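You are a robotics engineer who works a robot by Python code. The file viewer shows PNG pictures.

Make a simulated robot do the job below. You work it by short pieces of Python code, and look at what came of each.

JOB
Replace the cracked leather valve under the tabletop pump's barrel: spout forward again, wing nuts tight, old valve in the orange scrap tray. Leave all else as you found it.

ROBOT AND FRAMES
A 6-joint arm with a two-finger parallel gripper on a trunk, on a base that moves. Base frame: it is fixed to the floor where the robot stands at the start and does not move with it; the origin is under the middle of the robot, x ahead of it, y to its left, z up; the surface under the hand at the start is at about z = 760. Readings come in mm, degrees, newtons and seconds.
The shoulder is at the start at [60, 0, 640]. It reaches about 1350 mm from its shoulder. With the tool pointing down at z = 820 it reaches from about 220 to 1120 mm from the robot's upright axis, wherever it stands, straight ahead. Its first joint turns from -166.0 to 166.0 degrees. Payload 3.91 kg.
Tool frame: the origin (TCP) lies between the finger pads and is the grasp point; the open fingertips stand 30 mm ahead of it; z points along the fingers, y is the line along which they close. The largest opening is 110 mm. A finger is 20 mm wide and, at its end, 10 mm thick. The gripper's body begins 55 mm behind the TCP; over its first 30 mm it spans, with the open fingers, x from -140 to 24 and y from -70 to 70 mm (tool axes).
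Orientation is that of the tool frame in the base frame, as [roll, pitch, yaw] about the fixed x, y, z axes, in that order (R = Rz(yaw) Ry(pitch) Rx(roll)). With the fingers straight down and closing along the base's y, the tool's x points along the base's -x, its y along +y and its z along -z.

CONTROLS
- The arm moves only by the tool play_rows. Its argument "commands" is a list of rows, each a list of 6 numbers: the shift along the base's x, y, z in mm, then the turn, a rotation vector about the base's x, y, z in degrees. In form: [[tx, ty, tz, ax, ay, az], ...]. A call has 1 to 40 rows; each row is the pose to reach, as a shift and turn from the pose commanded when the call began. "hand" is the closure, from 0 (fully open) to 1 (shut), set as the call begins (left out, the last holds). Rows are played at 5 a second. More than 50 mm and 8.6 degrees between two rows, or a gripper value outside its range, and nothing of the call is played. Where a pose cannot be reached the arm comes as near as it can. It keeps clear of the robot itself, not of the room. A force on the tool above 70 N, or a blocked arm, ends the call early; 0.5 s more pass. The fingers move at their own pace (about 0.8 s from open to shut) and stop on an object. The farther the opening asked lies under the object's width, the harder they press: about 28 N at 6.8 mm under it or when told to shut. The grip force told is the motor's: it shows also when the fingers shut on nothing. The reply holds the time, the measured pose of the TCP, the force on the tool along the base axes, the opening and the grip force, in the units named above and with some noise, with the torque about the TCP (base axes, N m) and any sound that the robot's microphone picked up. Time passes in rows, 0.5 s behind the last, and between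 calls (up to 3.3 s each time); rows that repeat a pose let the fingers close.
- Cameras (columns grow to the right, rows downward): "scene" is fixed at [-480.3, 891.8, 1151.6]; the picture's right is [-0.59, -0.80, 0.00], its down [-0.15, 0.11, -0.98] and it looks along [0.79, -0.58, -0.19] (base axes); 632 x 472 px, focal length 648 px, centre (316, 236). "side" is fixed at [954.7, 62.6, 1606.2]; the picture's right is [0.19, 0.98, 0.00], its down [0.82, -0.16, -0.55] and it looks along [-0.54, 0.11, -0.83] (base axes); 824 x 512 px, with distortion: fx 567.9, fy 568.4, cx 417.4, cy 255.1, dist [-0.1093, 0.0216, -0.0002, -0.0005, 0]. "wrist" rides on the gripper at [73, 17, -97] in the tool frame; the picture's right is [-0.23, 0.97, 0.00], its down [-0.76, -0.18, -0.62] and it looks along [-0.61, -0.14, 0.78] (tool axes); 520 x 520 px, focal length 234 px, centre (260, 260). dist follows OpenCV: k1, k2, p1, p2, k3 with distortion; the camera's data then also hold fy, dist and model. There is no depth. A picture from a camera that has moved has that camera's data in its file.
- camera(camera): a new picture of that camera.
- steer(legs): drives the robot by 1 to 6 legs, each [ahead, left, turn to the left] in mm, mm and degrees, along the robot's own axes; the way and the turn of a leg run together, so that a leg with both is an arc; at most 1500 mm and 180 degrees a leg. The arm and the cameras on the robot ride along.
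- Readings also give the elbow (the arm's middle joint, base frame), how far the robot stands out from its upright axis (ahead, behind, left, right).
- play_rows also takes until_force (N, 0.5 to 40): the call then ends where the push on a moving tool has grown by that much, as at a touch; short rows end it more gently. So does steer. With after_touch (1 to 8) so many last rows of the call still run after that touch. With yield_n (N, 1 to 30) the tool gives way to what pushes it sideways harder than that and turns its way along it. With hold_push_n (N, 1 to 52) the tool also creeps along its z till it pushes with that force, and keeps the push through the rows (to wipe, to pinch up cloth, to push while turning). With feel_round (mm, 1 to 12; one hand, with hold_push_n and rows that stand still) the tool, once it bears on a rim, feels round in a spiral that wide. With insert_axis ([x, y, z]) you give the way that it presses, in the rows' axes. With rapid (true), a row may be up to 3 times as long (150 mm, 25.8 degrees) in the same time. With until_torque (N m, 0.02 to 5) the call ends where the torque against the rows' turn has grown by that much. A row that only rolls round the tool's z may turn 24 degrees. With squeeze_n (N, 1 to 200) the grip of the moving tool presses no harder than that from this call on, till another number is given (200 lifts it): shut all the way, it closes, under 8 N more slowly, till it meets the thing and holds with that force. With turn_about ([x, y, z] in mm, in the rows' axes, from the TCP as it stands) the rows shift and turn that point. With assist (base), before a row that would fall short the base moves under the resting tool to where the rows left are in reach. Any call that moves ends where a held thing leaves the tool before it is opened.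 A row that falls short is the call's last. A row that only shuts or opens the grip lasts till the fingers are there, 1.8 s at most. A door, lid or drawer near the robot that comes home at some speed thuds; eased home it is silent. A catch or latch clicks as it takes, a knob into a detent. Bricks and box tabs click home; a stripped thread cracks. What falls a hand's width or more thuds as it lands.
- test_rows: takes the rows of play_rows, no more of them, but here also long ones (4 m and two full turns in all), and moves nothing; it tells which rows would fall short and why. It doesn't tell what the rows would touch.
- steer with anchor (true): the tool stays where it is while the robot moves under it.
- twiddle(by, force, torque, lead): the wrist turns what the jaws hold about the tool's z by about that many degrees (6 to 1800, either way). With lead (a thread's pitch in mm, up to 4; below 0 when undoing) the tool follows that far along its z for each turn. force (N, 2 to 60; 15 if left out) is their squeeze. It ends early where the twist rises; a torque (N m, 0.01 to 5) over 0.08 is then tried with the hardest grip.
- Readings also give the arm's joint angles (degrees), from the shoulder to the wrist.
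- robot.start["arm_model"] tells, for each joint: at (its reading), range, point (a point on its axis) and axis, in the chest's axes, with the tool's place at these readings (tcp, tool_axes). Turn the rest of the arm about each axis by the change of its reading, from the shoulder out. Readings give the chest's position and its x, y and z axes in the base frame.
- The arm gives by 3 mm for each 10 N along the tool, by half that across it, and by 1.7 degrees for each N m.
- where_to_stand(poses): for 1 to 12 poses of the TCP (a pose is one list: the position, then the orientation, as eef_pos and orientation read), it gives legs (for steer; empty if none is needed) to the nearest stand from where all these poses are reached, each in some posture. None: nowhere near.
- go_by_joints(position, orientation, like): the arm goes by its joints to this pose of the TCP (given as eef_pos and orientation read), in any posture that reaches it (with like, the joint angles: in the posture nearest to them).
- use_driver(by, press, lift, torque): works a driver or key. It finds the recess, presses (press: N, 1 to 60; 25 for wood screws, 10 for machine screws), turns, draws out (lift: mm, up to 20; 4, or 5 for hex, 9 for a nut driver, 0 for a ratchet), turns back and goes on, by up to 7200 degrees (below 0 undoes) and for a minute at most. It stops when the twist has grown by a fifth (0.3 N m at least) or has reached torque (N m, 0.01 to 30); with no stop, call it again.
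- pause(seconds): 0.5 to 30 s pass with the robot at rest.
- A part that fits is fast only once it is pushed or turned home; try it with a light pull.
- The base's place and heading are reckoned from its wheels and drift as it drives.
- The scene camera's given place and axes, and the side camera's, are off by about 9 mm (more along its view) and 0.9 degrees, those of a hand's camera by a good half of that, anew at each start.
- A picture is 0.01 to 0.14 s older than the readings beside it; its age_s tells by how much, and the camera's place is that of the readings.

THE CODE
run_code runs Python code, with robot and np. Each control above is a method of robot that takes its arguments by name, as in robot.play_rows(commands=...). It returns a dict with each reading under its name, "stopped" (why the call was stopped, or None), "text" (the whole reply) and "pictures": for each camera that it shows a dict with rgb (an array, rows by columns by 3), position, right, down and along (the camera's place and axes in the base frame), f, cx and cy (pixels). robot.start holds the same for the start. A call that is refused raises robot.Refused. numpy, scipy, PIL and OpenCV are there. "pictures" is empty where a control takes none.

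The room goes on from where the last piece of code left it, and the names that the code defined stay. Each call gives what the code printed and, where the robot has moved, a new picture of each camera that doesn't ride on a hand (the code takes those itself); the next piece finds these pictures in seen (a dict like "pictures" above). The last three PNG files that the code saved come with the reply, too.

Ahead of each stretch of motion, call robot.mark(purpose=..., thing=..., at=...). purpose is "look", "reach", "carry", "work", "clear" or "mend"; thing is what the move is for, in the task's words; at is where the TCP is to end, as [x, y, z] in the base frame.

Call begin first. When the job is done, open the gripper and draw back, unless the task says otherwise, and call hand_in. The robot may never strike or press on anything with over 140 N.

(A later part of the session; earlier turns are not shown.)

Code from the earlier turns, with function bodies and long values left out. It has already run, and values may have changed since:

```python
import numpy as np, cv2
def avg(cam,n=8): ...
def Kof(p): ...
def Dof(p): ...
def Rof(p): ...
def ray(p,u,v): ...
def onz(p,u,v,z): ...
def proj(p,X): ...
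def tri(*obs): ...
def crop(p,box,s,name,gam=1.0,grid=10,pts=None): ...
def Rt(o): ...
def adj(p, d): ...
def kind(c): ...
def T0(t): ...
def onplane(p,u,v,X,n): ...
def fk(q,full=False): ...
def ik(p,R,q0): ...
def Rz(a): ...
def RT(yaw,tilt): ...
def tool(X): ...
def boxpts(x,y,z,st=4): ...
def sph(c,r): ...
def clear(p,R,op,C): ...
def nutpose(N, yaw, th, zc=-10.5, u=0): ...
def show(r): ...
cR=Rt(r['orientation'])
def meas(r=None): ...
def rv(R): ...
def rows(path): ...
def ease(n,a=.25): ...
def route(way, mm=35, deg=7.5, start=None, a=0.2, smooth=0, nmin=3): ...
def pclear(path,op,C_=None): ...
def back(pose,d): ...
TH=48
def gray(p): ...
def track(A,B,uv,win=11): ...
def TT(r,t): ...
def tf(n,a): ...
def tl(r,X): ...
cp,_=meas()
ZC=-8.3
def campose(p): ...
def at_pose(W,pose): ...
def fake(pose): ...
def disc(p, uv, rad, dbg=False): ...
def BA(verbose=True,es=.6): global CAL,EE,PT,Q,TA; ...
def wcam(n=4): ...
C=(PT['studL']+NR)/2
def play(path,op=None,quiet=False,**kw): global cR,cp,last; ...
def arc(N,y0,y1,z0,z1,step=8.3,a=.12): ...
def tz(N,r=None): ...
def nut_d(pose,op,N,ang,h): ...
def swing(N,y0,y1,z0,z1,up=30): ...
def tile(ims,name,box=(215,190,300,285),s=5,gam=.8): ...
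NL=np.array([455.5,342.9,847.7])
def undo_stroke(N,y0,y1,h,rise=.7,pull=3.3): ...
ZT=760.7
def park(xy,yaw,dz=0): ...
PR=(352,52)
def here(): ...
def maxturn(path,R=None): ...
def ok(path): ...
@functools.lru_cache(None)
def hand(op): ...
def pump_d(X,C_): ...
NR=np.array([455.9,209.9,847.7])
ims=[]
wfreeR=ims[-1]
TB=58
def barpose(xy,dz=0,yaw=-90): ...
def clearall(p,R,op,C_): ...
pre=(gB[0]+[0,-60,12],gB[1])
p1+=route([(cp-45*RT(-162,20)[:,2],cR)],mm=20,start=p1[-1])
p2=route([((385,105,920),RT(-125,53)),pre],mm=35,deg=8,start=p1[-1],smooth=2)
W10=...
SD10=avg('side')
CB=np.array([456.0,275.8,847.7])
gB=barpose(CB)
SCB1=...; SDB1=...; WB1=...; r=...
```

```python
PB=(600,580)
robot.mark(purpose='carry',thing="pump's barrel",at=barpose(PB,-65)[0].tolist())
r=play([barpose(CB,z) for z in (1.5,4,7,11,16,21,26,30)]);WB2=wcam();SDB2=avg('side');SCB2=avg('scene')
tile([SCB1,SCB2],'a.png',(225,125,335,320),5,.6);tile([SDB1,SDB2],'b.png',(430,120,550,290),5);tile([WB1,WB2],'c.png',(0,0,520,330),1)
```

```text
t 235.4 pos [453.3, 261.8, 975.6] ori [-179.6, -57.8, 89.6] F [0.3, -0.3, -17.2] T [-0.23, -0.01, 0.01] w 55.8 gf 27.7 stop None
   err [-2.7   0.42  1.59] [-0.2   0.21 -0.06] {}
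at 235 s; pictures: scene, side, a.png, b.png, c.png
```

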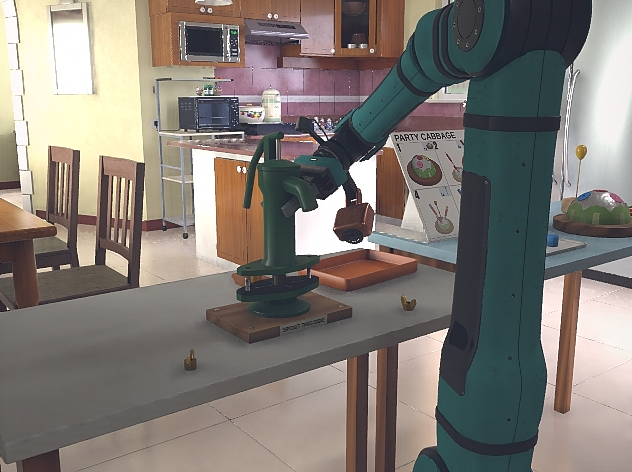

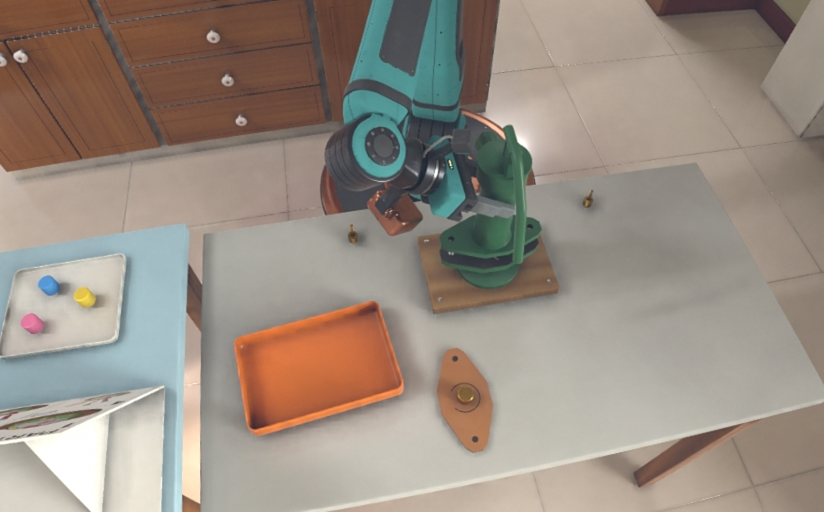

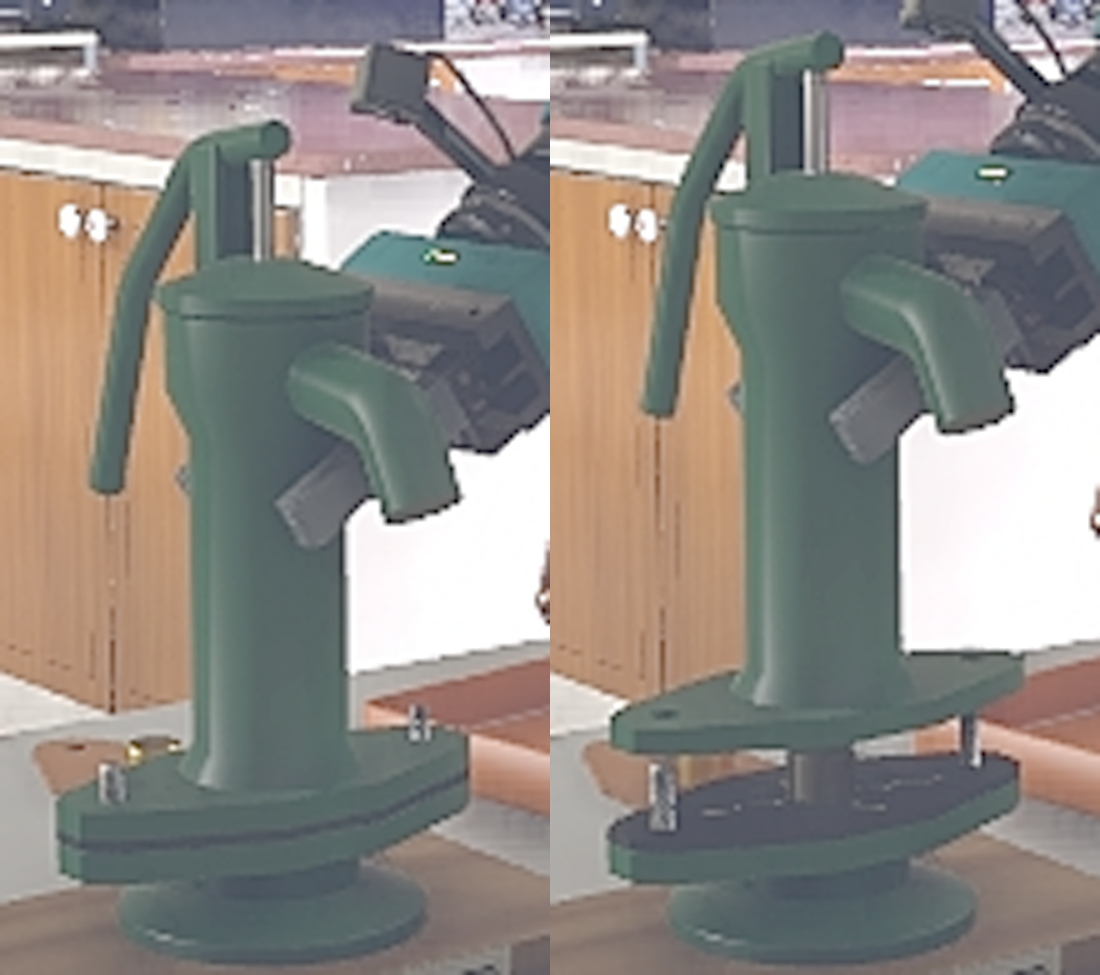

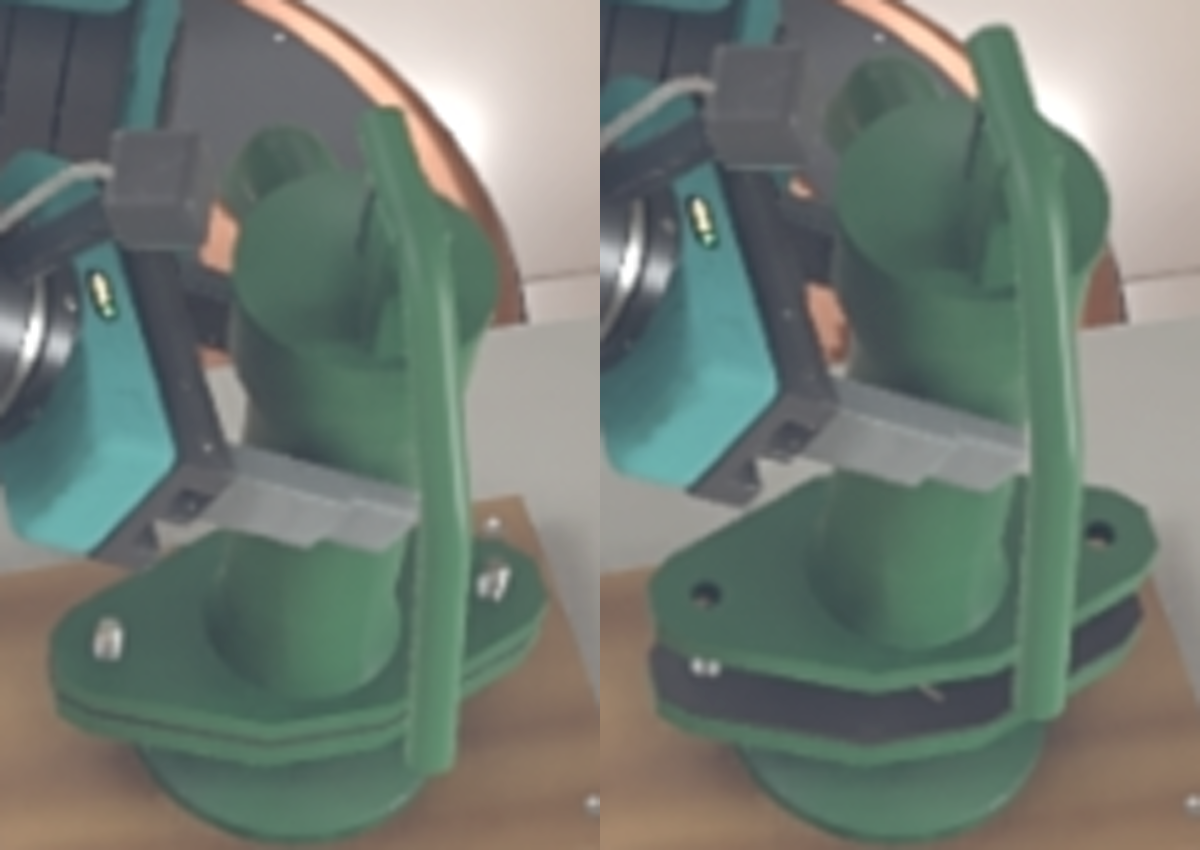

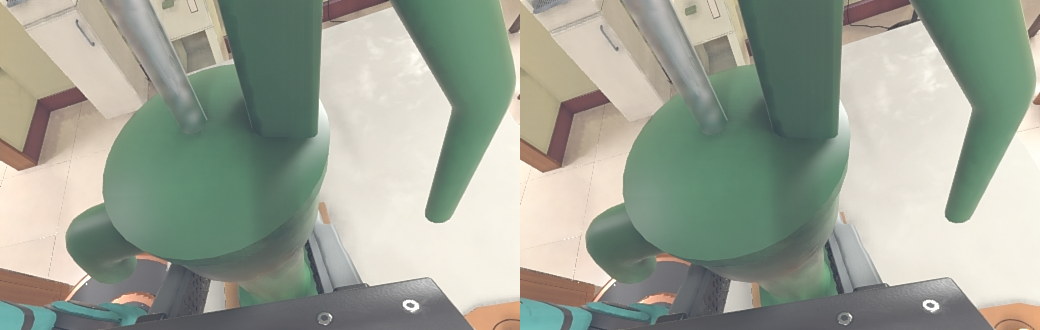

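```python
def base_d(X):
    d=np.abs(X-[455,277,810])-[50,87,39];return np.linalg.norm(np.maximum(d,0),axis=1)+np.minimum(d.max(1),0)
def hand_base(path,op):
    H=np.vstack(list(hand(op).values()));out=[]
    for p,R in path:
        X=p+H@R.T;o=pump_d(X,C);out.append(round(float(min(base_d(X).min(),o['table'].min(),o['board'].min(),o['tray'].min())),0))
    return out
path=route([barpose(CB,75),barpose((540,450),60),barpose(PB,10),barpose(PB,-54)],mm=24,smooth=1.5,a=.2)
print(len(path),hand_base(path+[barpose(PB,-66)],56),[tuple((p-gB[0]).round(0).tolist()) for p,R in path[:8]])
if min(hand_base(path,56))>15 and ok(path+[barpose(PB,-66)]):
    r=play(path+[barpose(PB,z) for z in (-58,-61,-63,-64.5)]);WB3=wcam()
    s_=avg('scene');uv=proj(Q['sc'],[*PB,ZT]).astype(int);crop(s_,(max(uv[0]-60,0),uv[1]-150,uv[0]+140,uv[1]+30),5,'a.png',.6)
    tile([WB2,WB3],'c.png',(0,0,520,330),1)
```

```text
23 [58.0, 67.0, 75.0, 80.0, 81.0, 76.0, 74.0, 72.0, 71.0, 69.0, 67.0, 63.0, 58.0, 53.0, 51.0, 53.0, 60.0, 64.0, 66.0, 65.0, 57.0, 46.0, 40.0, 28.0] [(0.0, 0.0, 36.0), (0.0, 0.0, 47.0), (2.0, 4.0, 58.0), (7.0, 13.0, 68.0), (14.0, 29.0, 72.0), (24.0, 50.0, 71.0), (34.0, 70.0, 69.0), (44.0, 91.0, 67.0)]
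t 241.8 pos [598.3, 566.7, 881.9] ori [-179.5, -57.7, 89.6] F [-0.1, 0.1, -16.0] T [-0.24, -0.06, -0.02] w 55.8 gf 27.6 stop None
   err [-1.7   1.12  2.39] [-0.3   0.27  0.02] {}
at 242 s; pictures: scene, side, a.png, c.png
```

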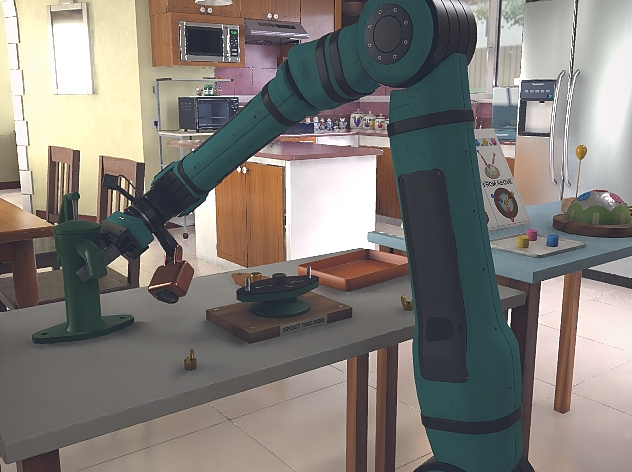

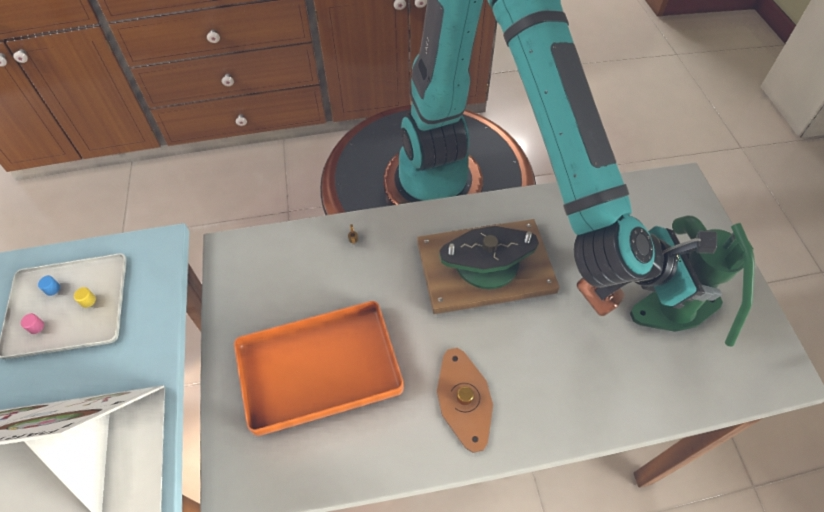

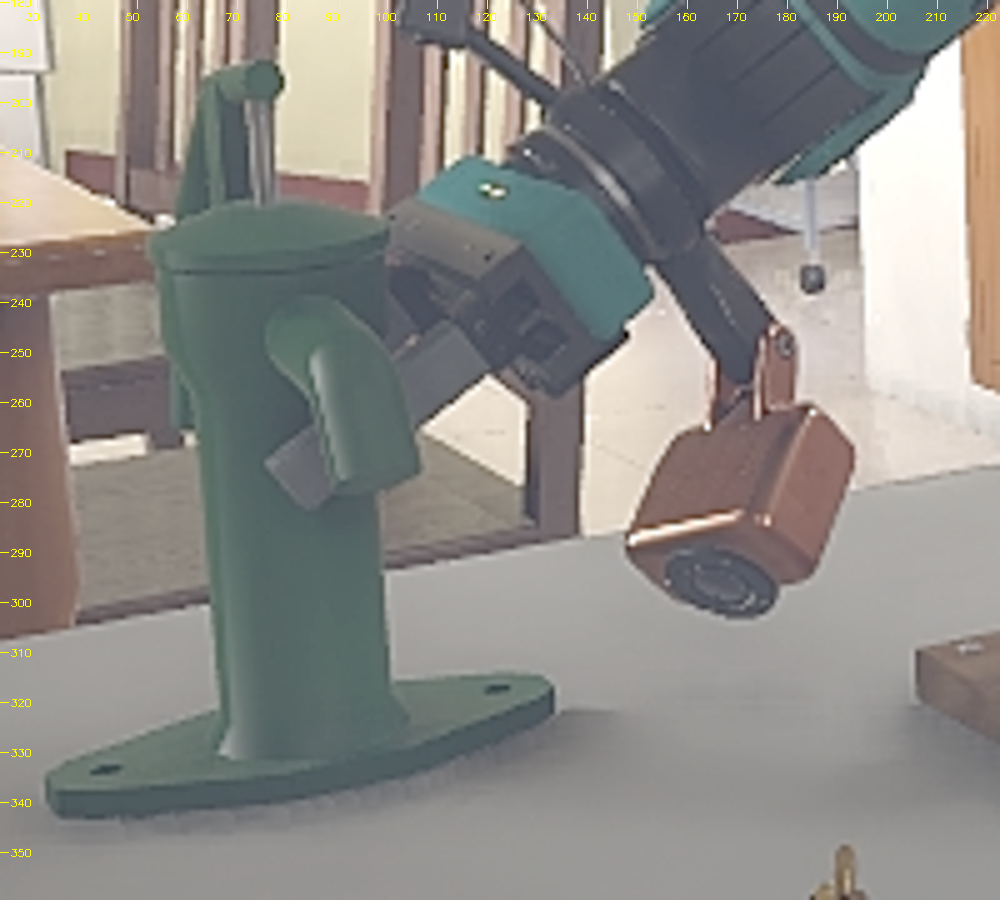

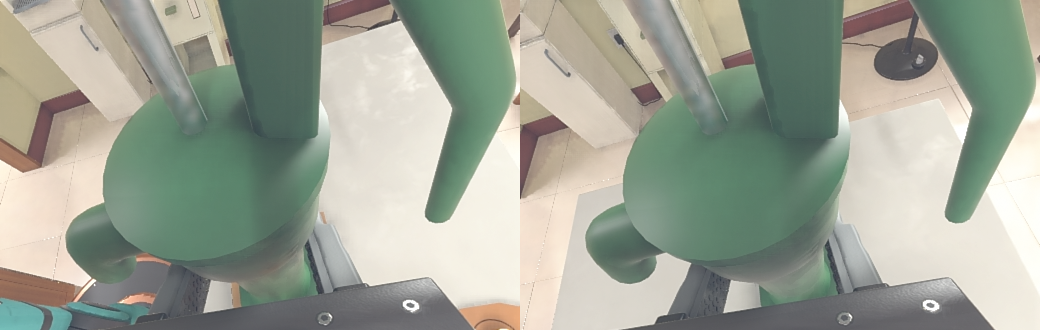

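```python
zb=-64.5
for i in range(4):
    zb-=2;r=play([barpose(PB,zb+.8),barpose(PB,zb),barpose(PB,zb)])
    if r['contact_force'][2]>-7: break
print(zb);WB4=wcam();tile([WB2,WB4],'c.png',(0,0,520,330),1)
SD11=avg('side');SC11=avg('scene');crop(SD11,(430,215,550,285),10,'a.png',.6);crop(SC11,(225,255,330,320),10,'b.png',.5)
```

```text
t 242.6 pos [599.9, 565.8, 880.8] ori [-179.5, -57.8, 89.6] F [0.7, 0.9, -16.7] T [-0.25, -0.05, 0.03] w 55.8 gf 27.8 stop None
   err [-0.1   0.22  3.29] [-0.2   0.27  0.02] {}
t 243.2 pos [599.6, 565.7, 880.7] ori [-179.7, -57.9, 89.8] F [1.4, 1.2, -10.0] T [-0.37, -0.14, 0.06] w 55.8 gf 28.4 stop None
   err [-0.4   0.12  5.19] [-0.1   0.16  0.05] {}
t 243.9 pos [599.5, 565.5, 880.7] ori [-179.9, -58.1, 89.8] F [2.9, 0.1, -2.3] T [0.02, -0.27, 0.09] w 55.8 gf 28.8 stop None
   err [-0.5  -0.08  7.19] [ 0.1   0.05 -0.12] {}
-70.5
at 244 s; pictures: scene, side, c.png, a.png, b.png
```

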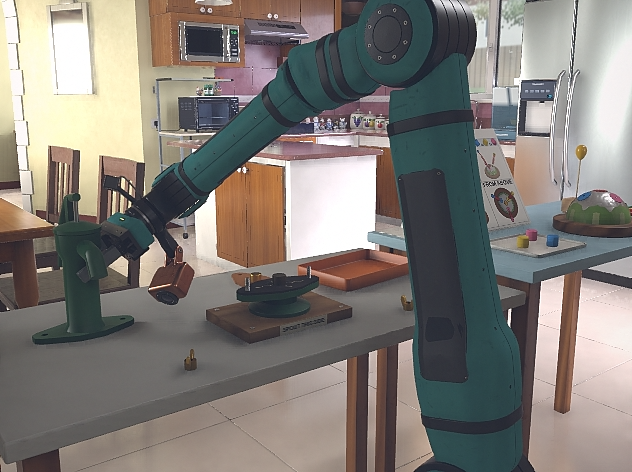

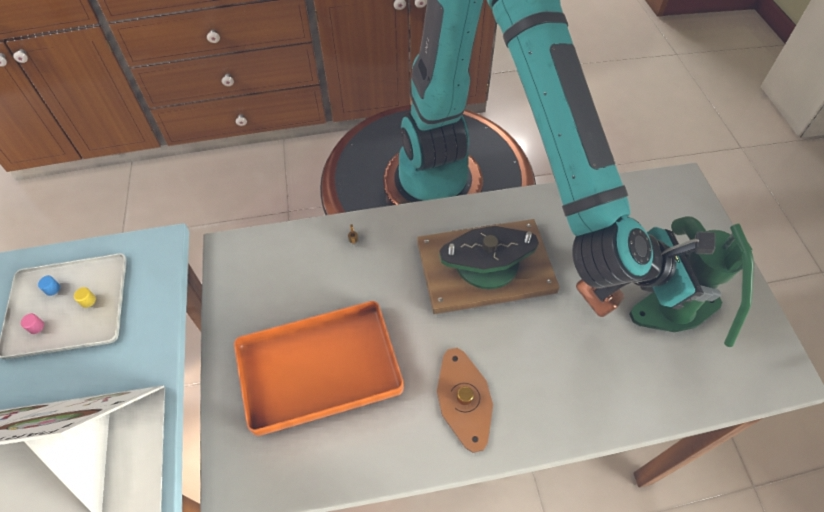

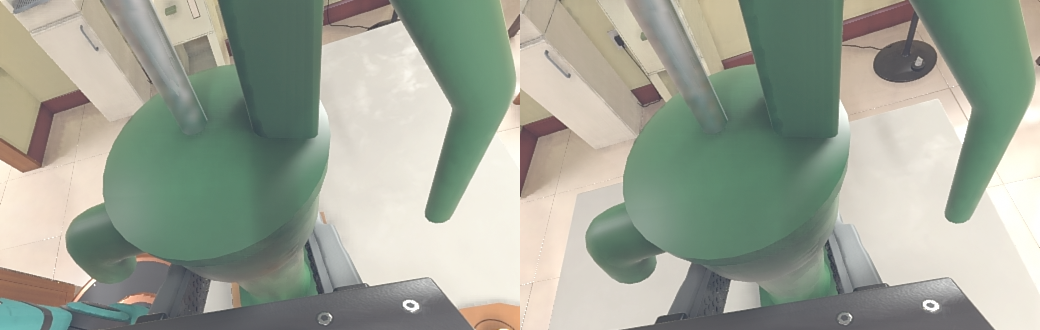

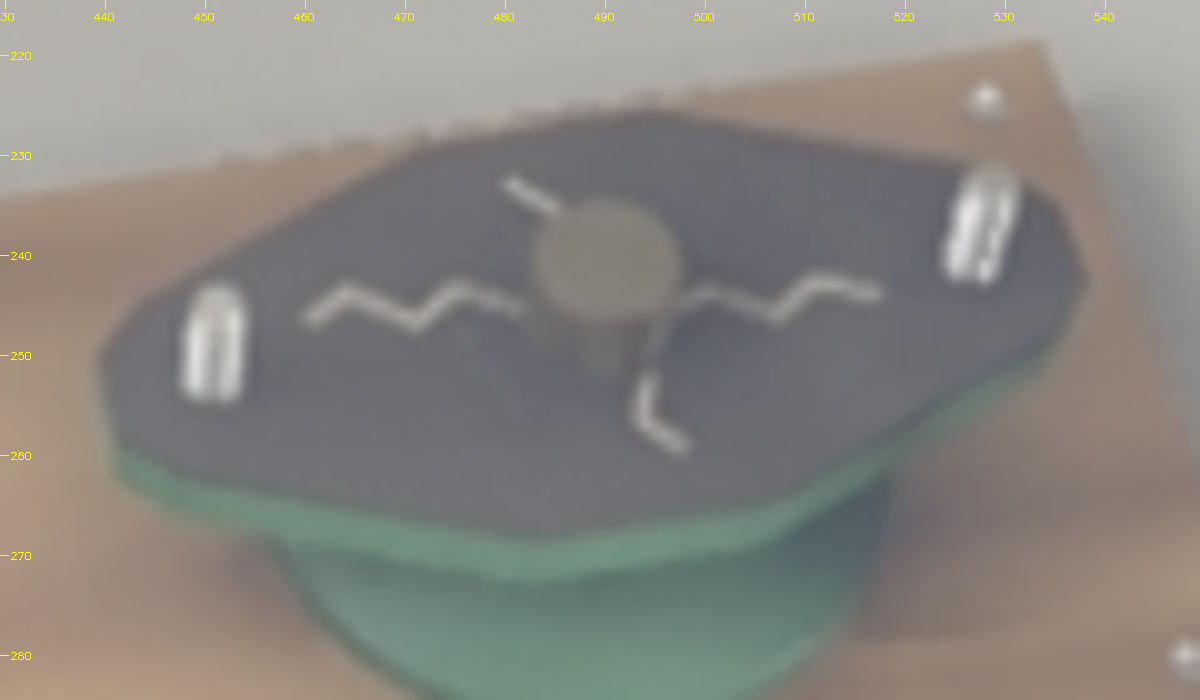

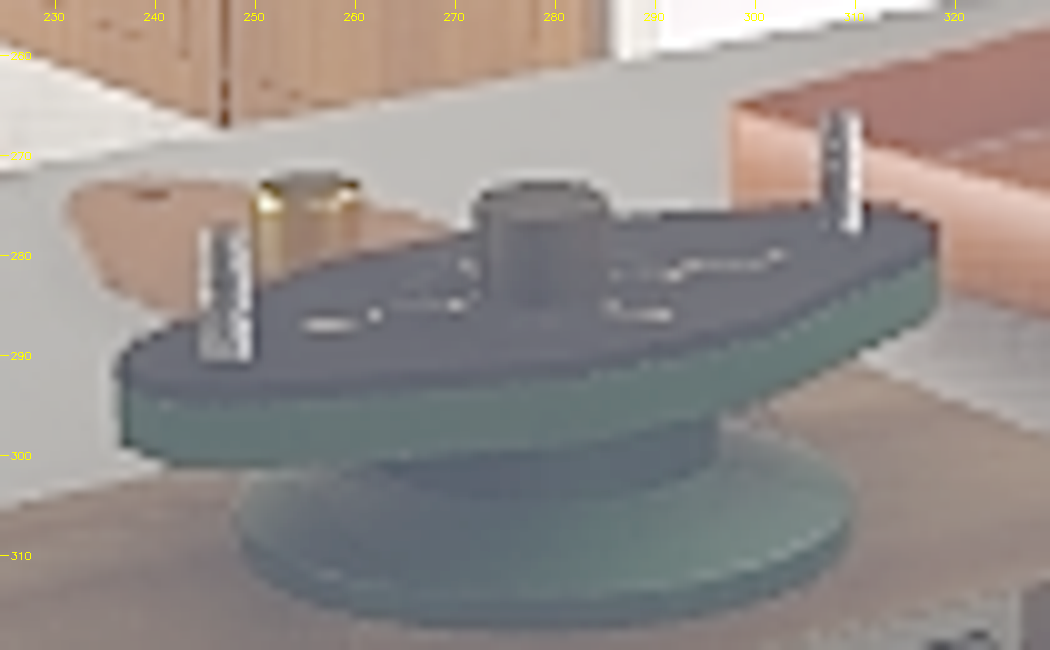

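```python
print('old knob',tri((Q['sc'],278.6,274.6),(Q['sd'],490.2,240.6)),'leather at studs',tri((Q['sc'],247.2,290.2),(Q['sd'],526.7,241)),tri((Q['sc'],308.5,277.5),(Q['sd'],450.8,253)))
CPB=np.array([*PB,847.7-65.5])
def vpose(xy,ztip,yaw): return np.array([xy[0],xy[1],ztip+30.]),RT(yaw,0)
CV=np.array([455.7,276.4]);gV=vpose(CV,829,0)
p1=[barpose(PB,-69)]+route([(barpose(PB,-66)[0]+[0,-62,22],cR.copy())],mm=18,start=barpose(PB,-68))
p2=route([((550,410,950),RT(-60,32)),vpose(CV,829+48,0)],mm=35,deg=8,start=p1[-1],smooth=3)
print(hand_base(p1+p2,78),pclear(p1,78,CPB),pclear(p2,78,CPB))
if min(hand_base(p1+p2,78))>18 and pclear(p2,78,CPB)[0]>15 and ok(p1+p2):
    robot.mark(purpose='clear',thing="pump's barrel",at=p1[-1][0].tolist())
    play([here()]+p1,op=78);WB5=wcam()
    robot.mark(purpose='reach',thing='old valve',at=gV[0].tolist())
    play(p2,op=50);W12=wcam(8)
    crop(W12,(130,120,380,290),5,'a.png',.6,pts=proj(W12,[NL,NR,[*CV,842]]));crop(W12,(0,0,520,520),2,'b.png',grid=20)
```

```text
old knob (array([455.22, 277.06, 841.25]), array([0.09, 0.09])) leather at studs (array([455.79, 341.94, 823.92]), array([0.12, 0.12])) (array([456.31, 211.22, 824.62]), array([0.42, 0.42]))
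[25.0, 29.0, 35.0, 35.0, 27.0, 24.0, 26.0, 32.0, 47.0, 65.0, 80.0, 67.0, 58.0, 55.0, 52.0, 47.0, 42.0, 38.0, 34.0, 31.0, 29.0, 28.0] (9.9, 'fing', 'barrel', 0) (26.4, 'fing', 'barrel', 0)
t 247.7 pos [598.1, 504.6, 902.7] ori [-179.6, -58.0, 89.5] F [0.8, -0.4, -0.1] T [-0.01, -0.02, 0.01] w 77.6 gf 0.0 stop None
   err [-1.9   1.02  2.69] [ 0.    0.21 -0.16] {}
t 251.4 pos [454.4, 277.5, 909.0] ori [-180.0, 0.0, 179.7] F [-0.4, -0.2, 0.3] T [-0.04, -0.01, 0.06] w 49.8 gf 0.1 stop None
   err [-1.3  1.1  2. ] [-0.   0.  -0.3] {}
at 251 s; pictures: scene, side, a.png, b.png
```

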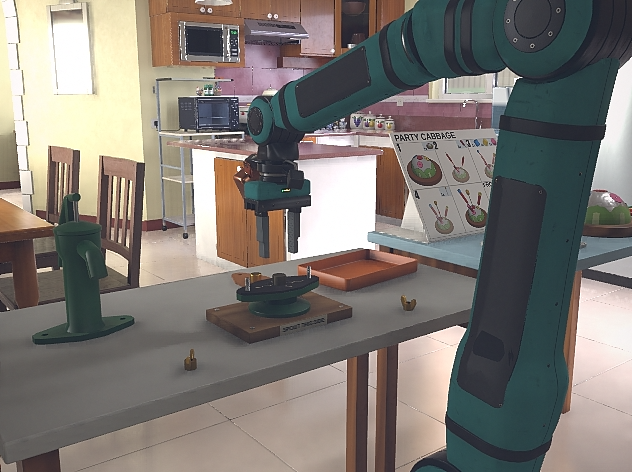

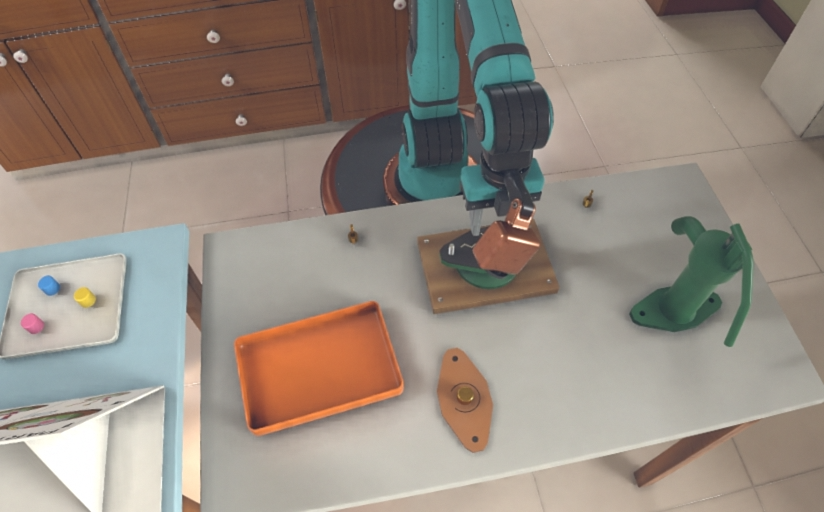

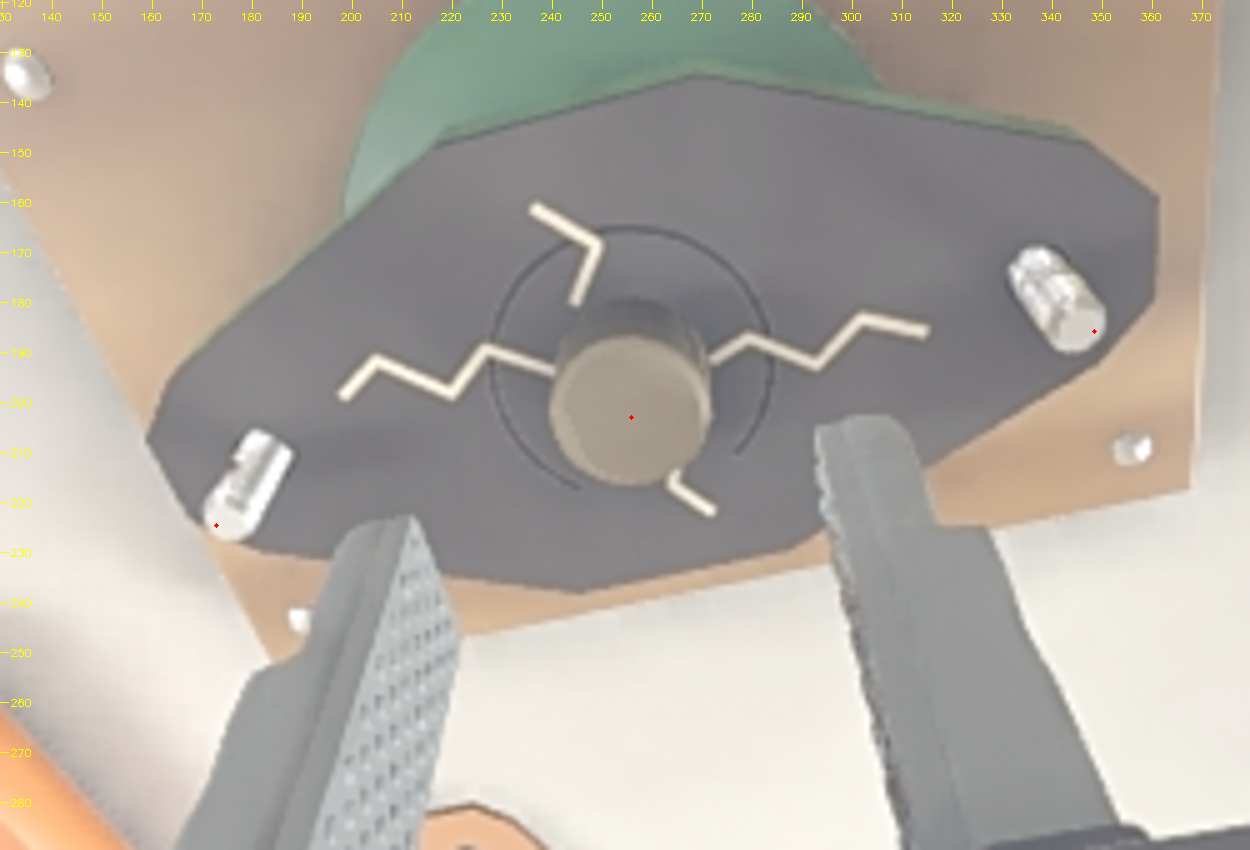

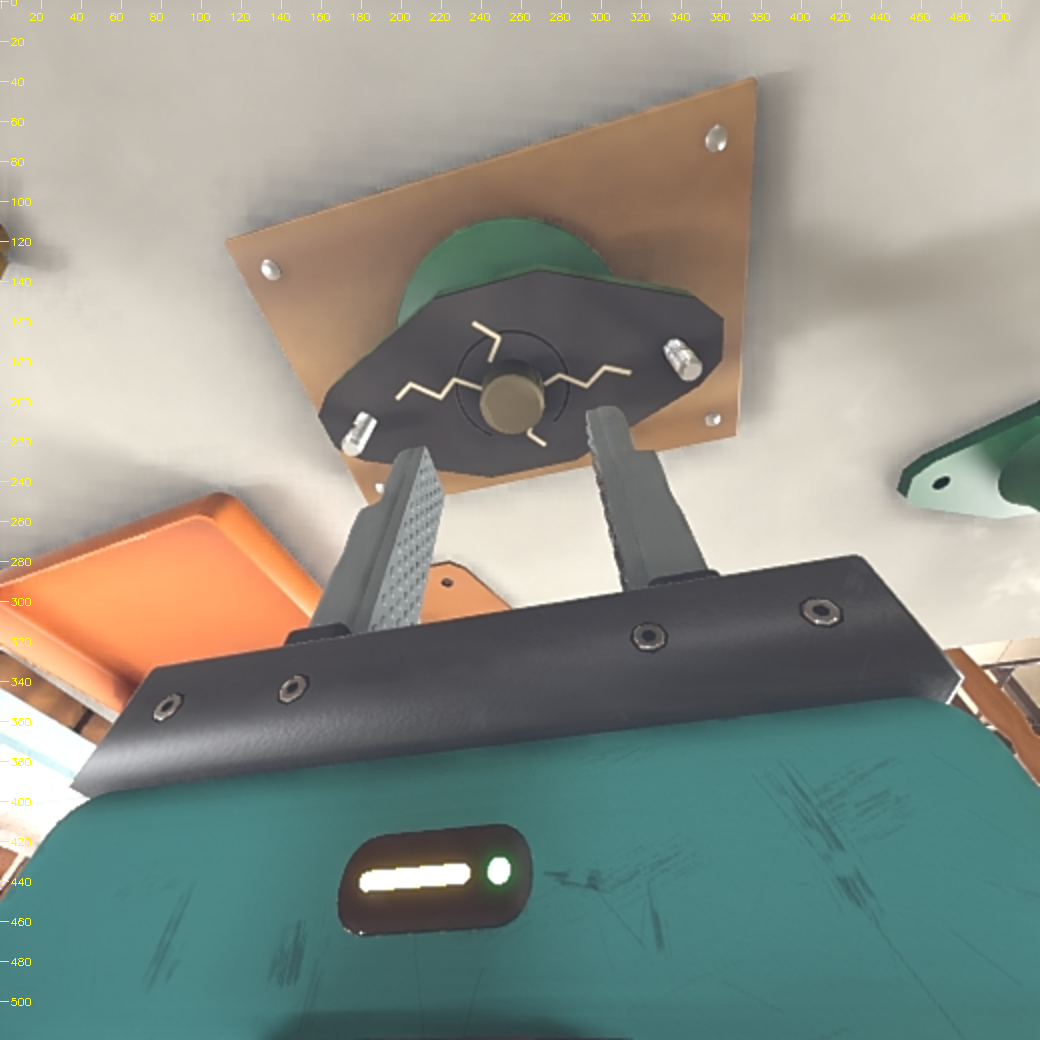

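```python
for z in (847.7,846): 
    a,b=onz(W12,175.6,222,z),onz(W12,345.8,184.8,z);print(a,b,np.linalg.norm(a-b),(a+b)/2,onz(W12,255.7,201.7,z-6.5))
CV=np.array([455.2,276.5]);gV=vpose(CV,827,0)
r=play(route([gV],mm=14));W13=wcam(8)
if np.linalg.norm(r['contact_force'])<3:
    r=play([here()],op=0,squeeze_n=18);W14=wcam(8)
    robot.mark(purpose='carry',thing='old valve',at=[594,-27,802])
    r=play([vpose(CV,827+z,0) for z in (2,6,12,19,26,31)]);W15=wcam(8)
    crop(W13,(120,130,400,300),4,'a.png',.6);crop(W15,(120,130,400,300),4,'b.png',.6);crop(avg('scene'),(225,235,330,320),9,'c.png',.5)
```

```text
[454.23 213.04 847.7 ] [454.41 341.16 847.7 ] 128.12809593984798 [454.32 277.1  847.7 ] [455.04 276.4  841.2 ]
[454.99 212.15 846.  ] [455.17 341.64 846.  ] 129.48886947751535 [455.08 276.89 846.  ] [455.78 276.2  839.5 ]
t 252.9 pos [453.8, 276.7, 860.2] ori [-180.0, 0.0, 179.6] F [0.2, 0.3, 0.0] T [-0.01, -0.01, 0.01] w 49.8 gf 0.0 stop None
   err [-1.4  0.2  3.2] [-0.   0.  -0.4] {}
t 254.6 pos [453.6, 276.7, 860.0] ori [179.9, -0.2, -179.9] F [0.1, 0.8, 0.0] T [-0.02, -0.02, 0.0] w 23.8 gf 16.3 stop None
   err [-1.6  0.2  3. ] [0.1 0.2 0.1] {'mean force': [0.09, 0.2, 0.33]}
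t 256.5 pos [453.7, 277.9, 891.4] ori [180.0, -0.3, -179.9] F [-0.5, -0.5, -0.3] T [0.02, -0.02, -0.02] w 23.8 gf 16.1 stop None
   err [-1.5  1.4  3.4] [-0.   0.3  0.1] {}
at 256 s; pictures: scene, side, a.png, b.png, c.png
```

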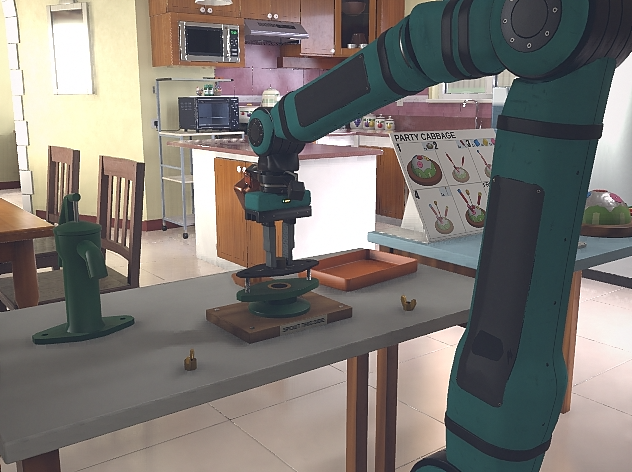

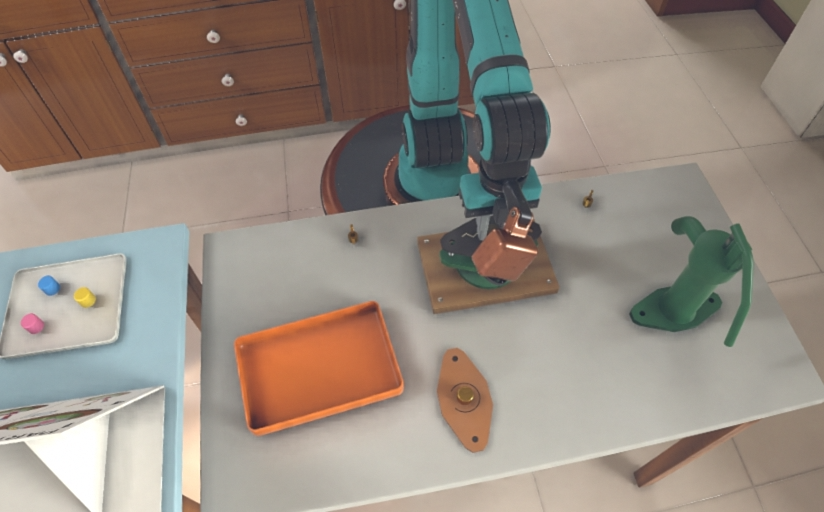

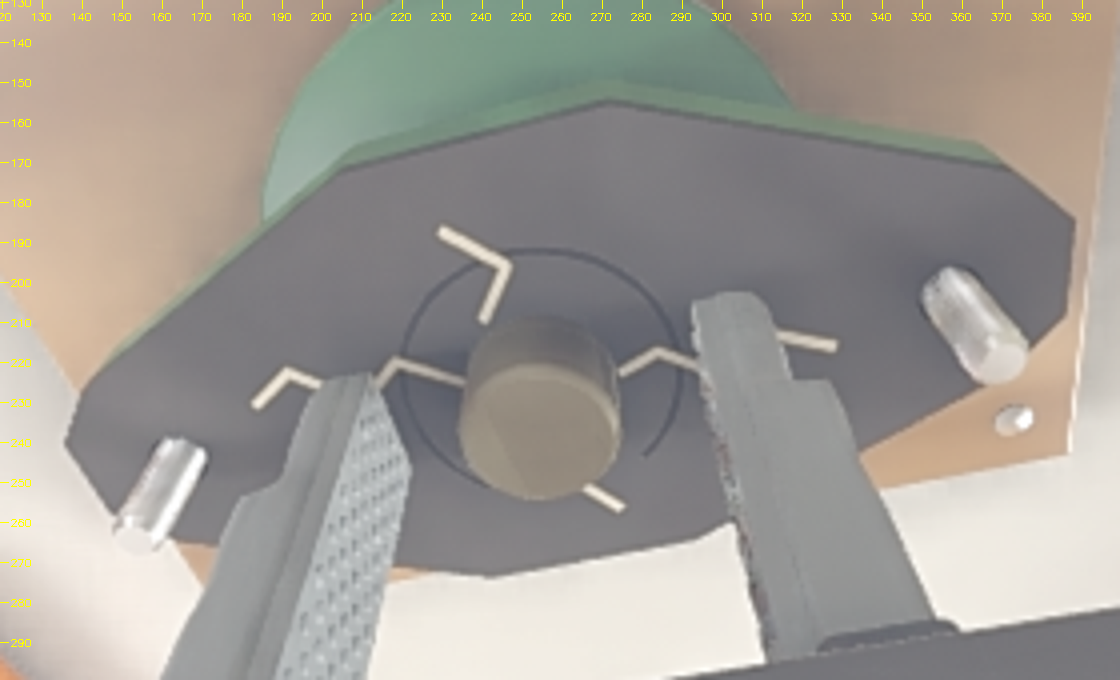

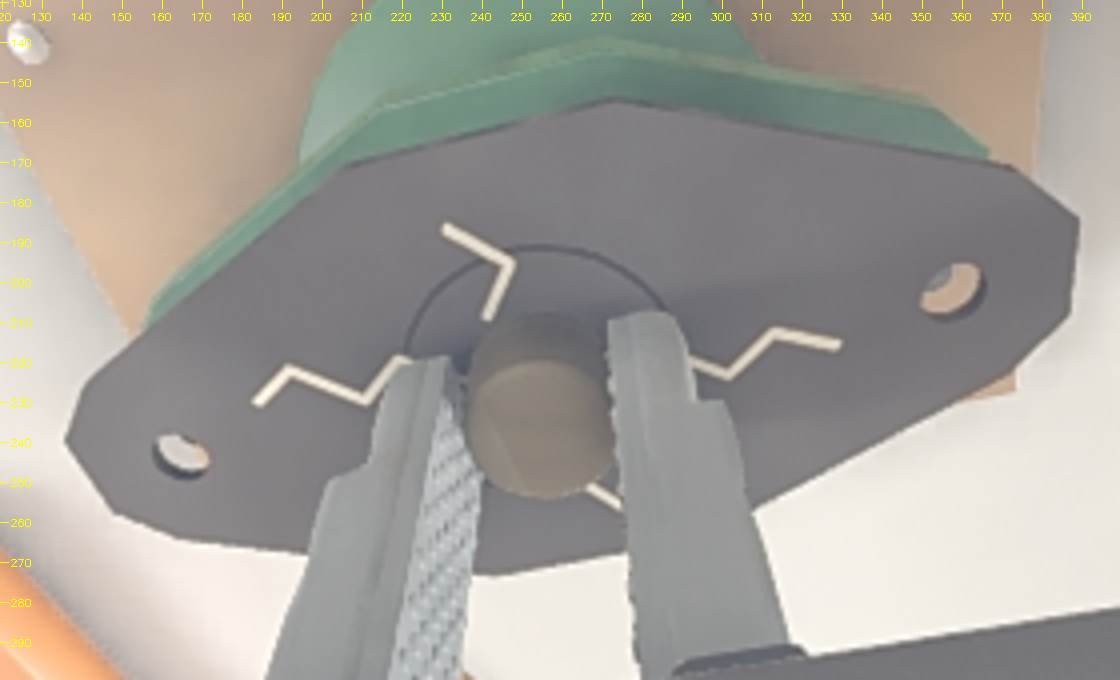

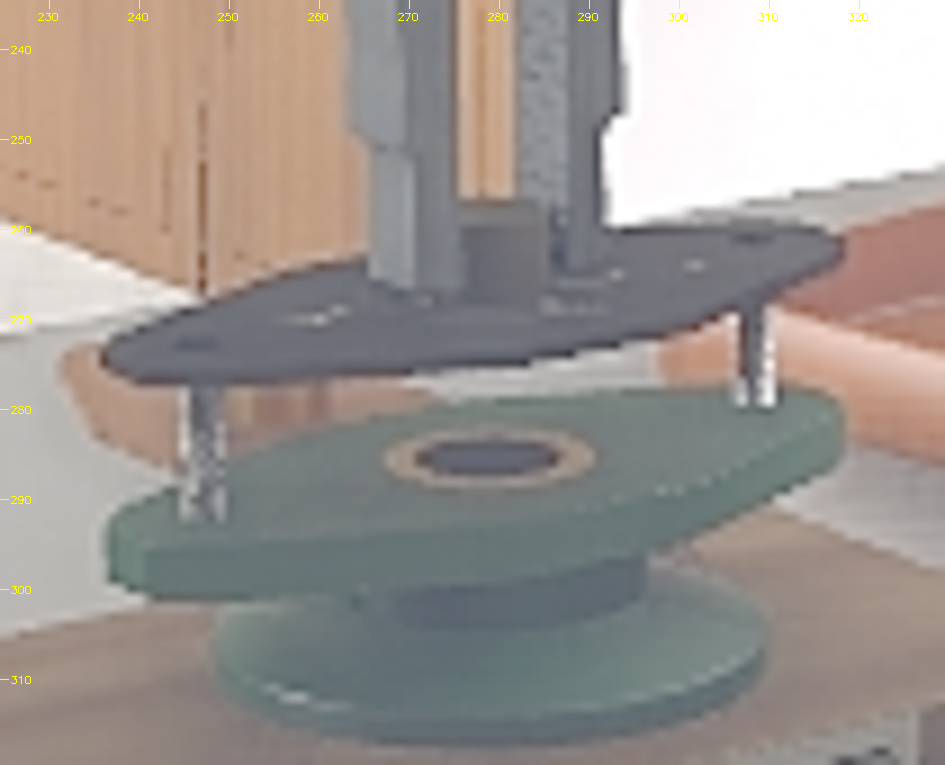

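```python
TR_=(594,-24)
path=route([vpose(CV,880,0),vpose((575,20),850,6),vpose(TR_,820,7),vpose(TR_,778,7)],mm=34,smooth=1)+[vpose(TR_,z,7) for z in (772,769,767.5)]
print([tuple(p.round(0).tolist()) for p,R in path])
if ok(path):
    r=play(path);zt_=767.5
    while r['contact_force'][2]<1.5 and zt_>762:
        zt_-=1.5;r=play([vpose(TR_,zt_,7)]*3)
    crop(wcam(),(0,0,520,400),2,'a.png',grid=20)
```

```text
[(455.0, 276.0, 899.0), (462.0, 262.0, 904.0), (474.0, 235.0, 905.0), (489.0, 205.0, 902.0), (503.0, 174.0, 898.0), (517.0, 144.0, 895.0), (531.0, 114.0, 891.0), (545.0, 83.0, 887.0), (560.0, 53.0, 884.0), (573.0, 24.0, 877.0), (585.0, -3.0, 863.0), (592.0, -19.0, 839.0), (594.0, -24.0, 819.0), (594.0, -24.0, 808.0), (594.0, -24.0, 802.0), (594.0, -24.0, 799.0), (594.0, -24.0, 798.0)]
t 260.0 pos [593.5, -24.7, 801.8] ori [179.9, -0.1, -173.2] F [-0.2, 2.1, 4.1] T [0.0, -0.01, 0.0] w 23.8 gf 16.2 stop None
   err [-0.5 -0.7  4.3] [ 0.09  0.11 -0.2 ] {}
at 260 s; pictures: scene, side, a.png
```

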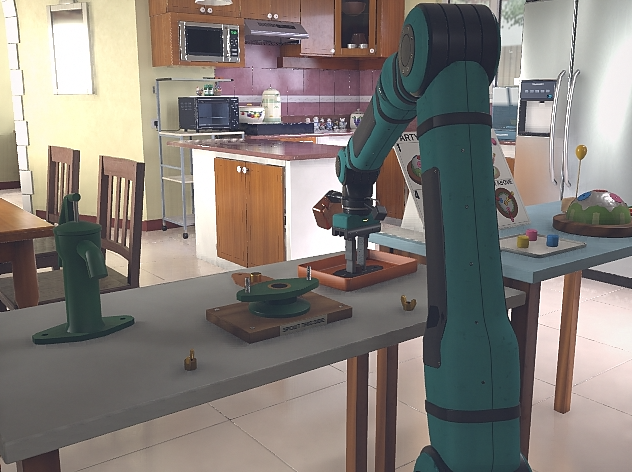

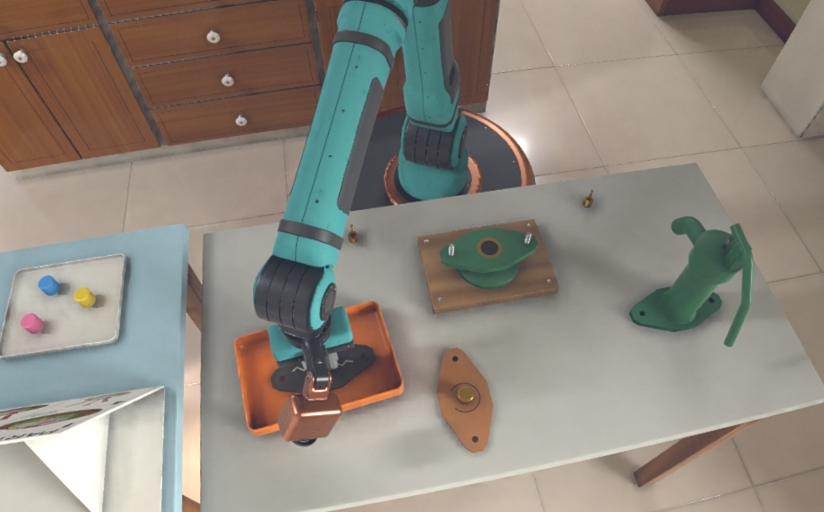

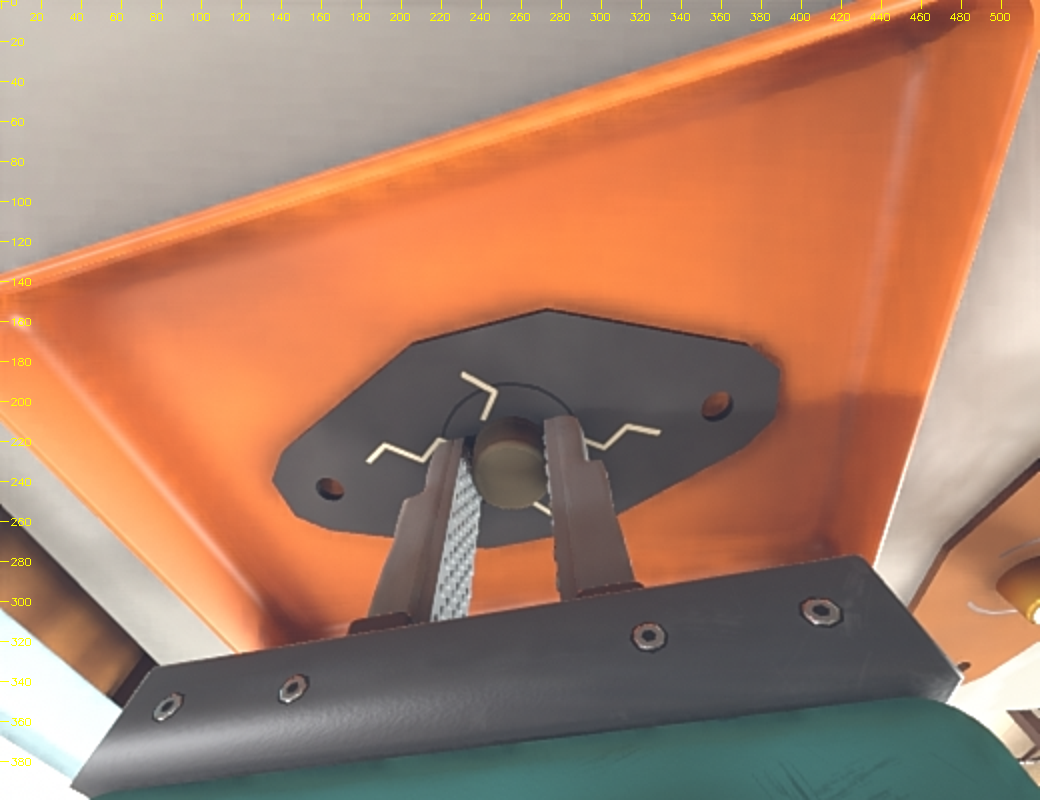

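```python
KV=np.array([679.0,187.3])
p1=[here()]+route([vpose(TR_,815,7)],mm=22)
robot.mark(purpose='clear',thing='old valve',at=p1[-1][0].tolist())
play(p1,op=46)
robot.mark(purpose='reach',thing='new valve',at=vpose(KV,766,-89)[0].tolist())
p2=route([vpose((636,80),840,-41),vpose(KV,806,-89)],mm=35,deg=8,smooth=3)
print(hand_base(p2,46))
if ok(p2):
    play(p2);W16=wcam(8);crop(W16,(130,120,390,290),4,'a.png',1,pts=proj(W16,[PT[n] for n in ('vh1','vh2','knob')]))
```

```text
t 262.9 pos [593.9, -22.4, 847.2] ori [179.8, -0.1, -173.2] F [0.4, 0.2, -0.3] T [-0.01, 0.01, 0.0] w 46.0 gf 0.1 stop None
   err [-0.1  1.6  2.2] [ 0.19  0.12 -0.2 ] {}
[25.0, 28.0, 32.0, 37.0, 39.0, 41.0, 41.0, 39.0, 36.0, 34.0, 43.0, 51.0, 47.0, 45.0]
t 266.2 pos [678.4, 190.0, 838.6] ori [-179.9, 0.1, 90.9] F [-0.2, 0.5, -0.6] T [0.01, 0.0, 0.02] w 46.0 gf 0.0 stop None
   err [-0.6  2.7  2.6] [-0.1  0.1 -0.1] {}
at 266 s; pictures: scene, side, a.png
```

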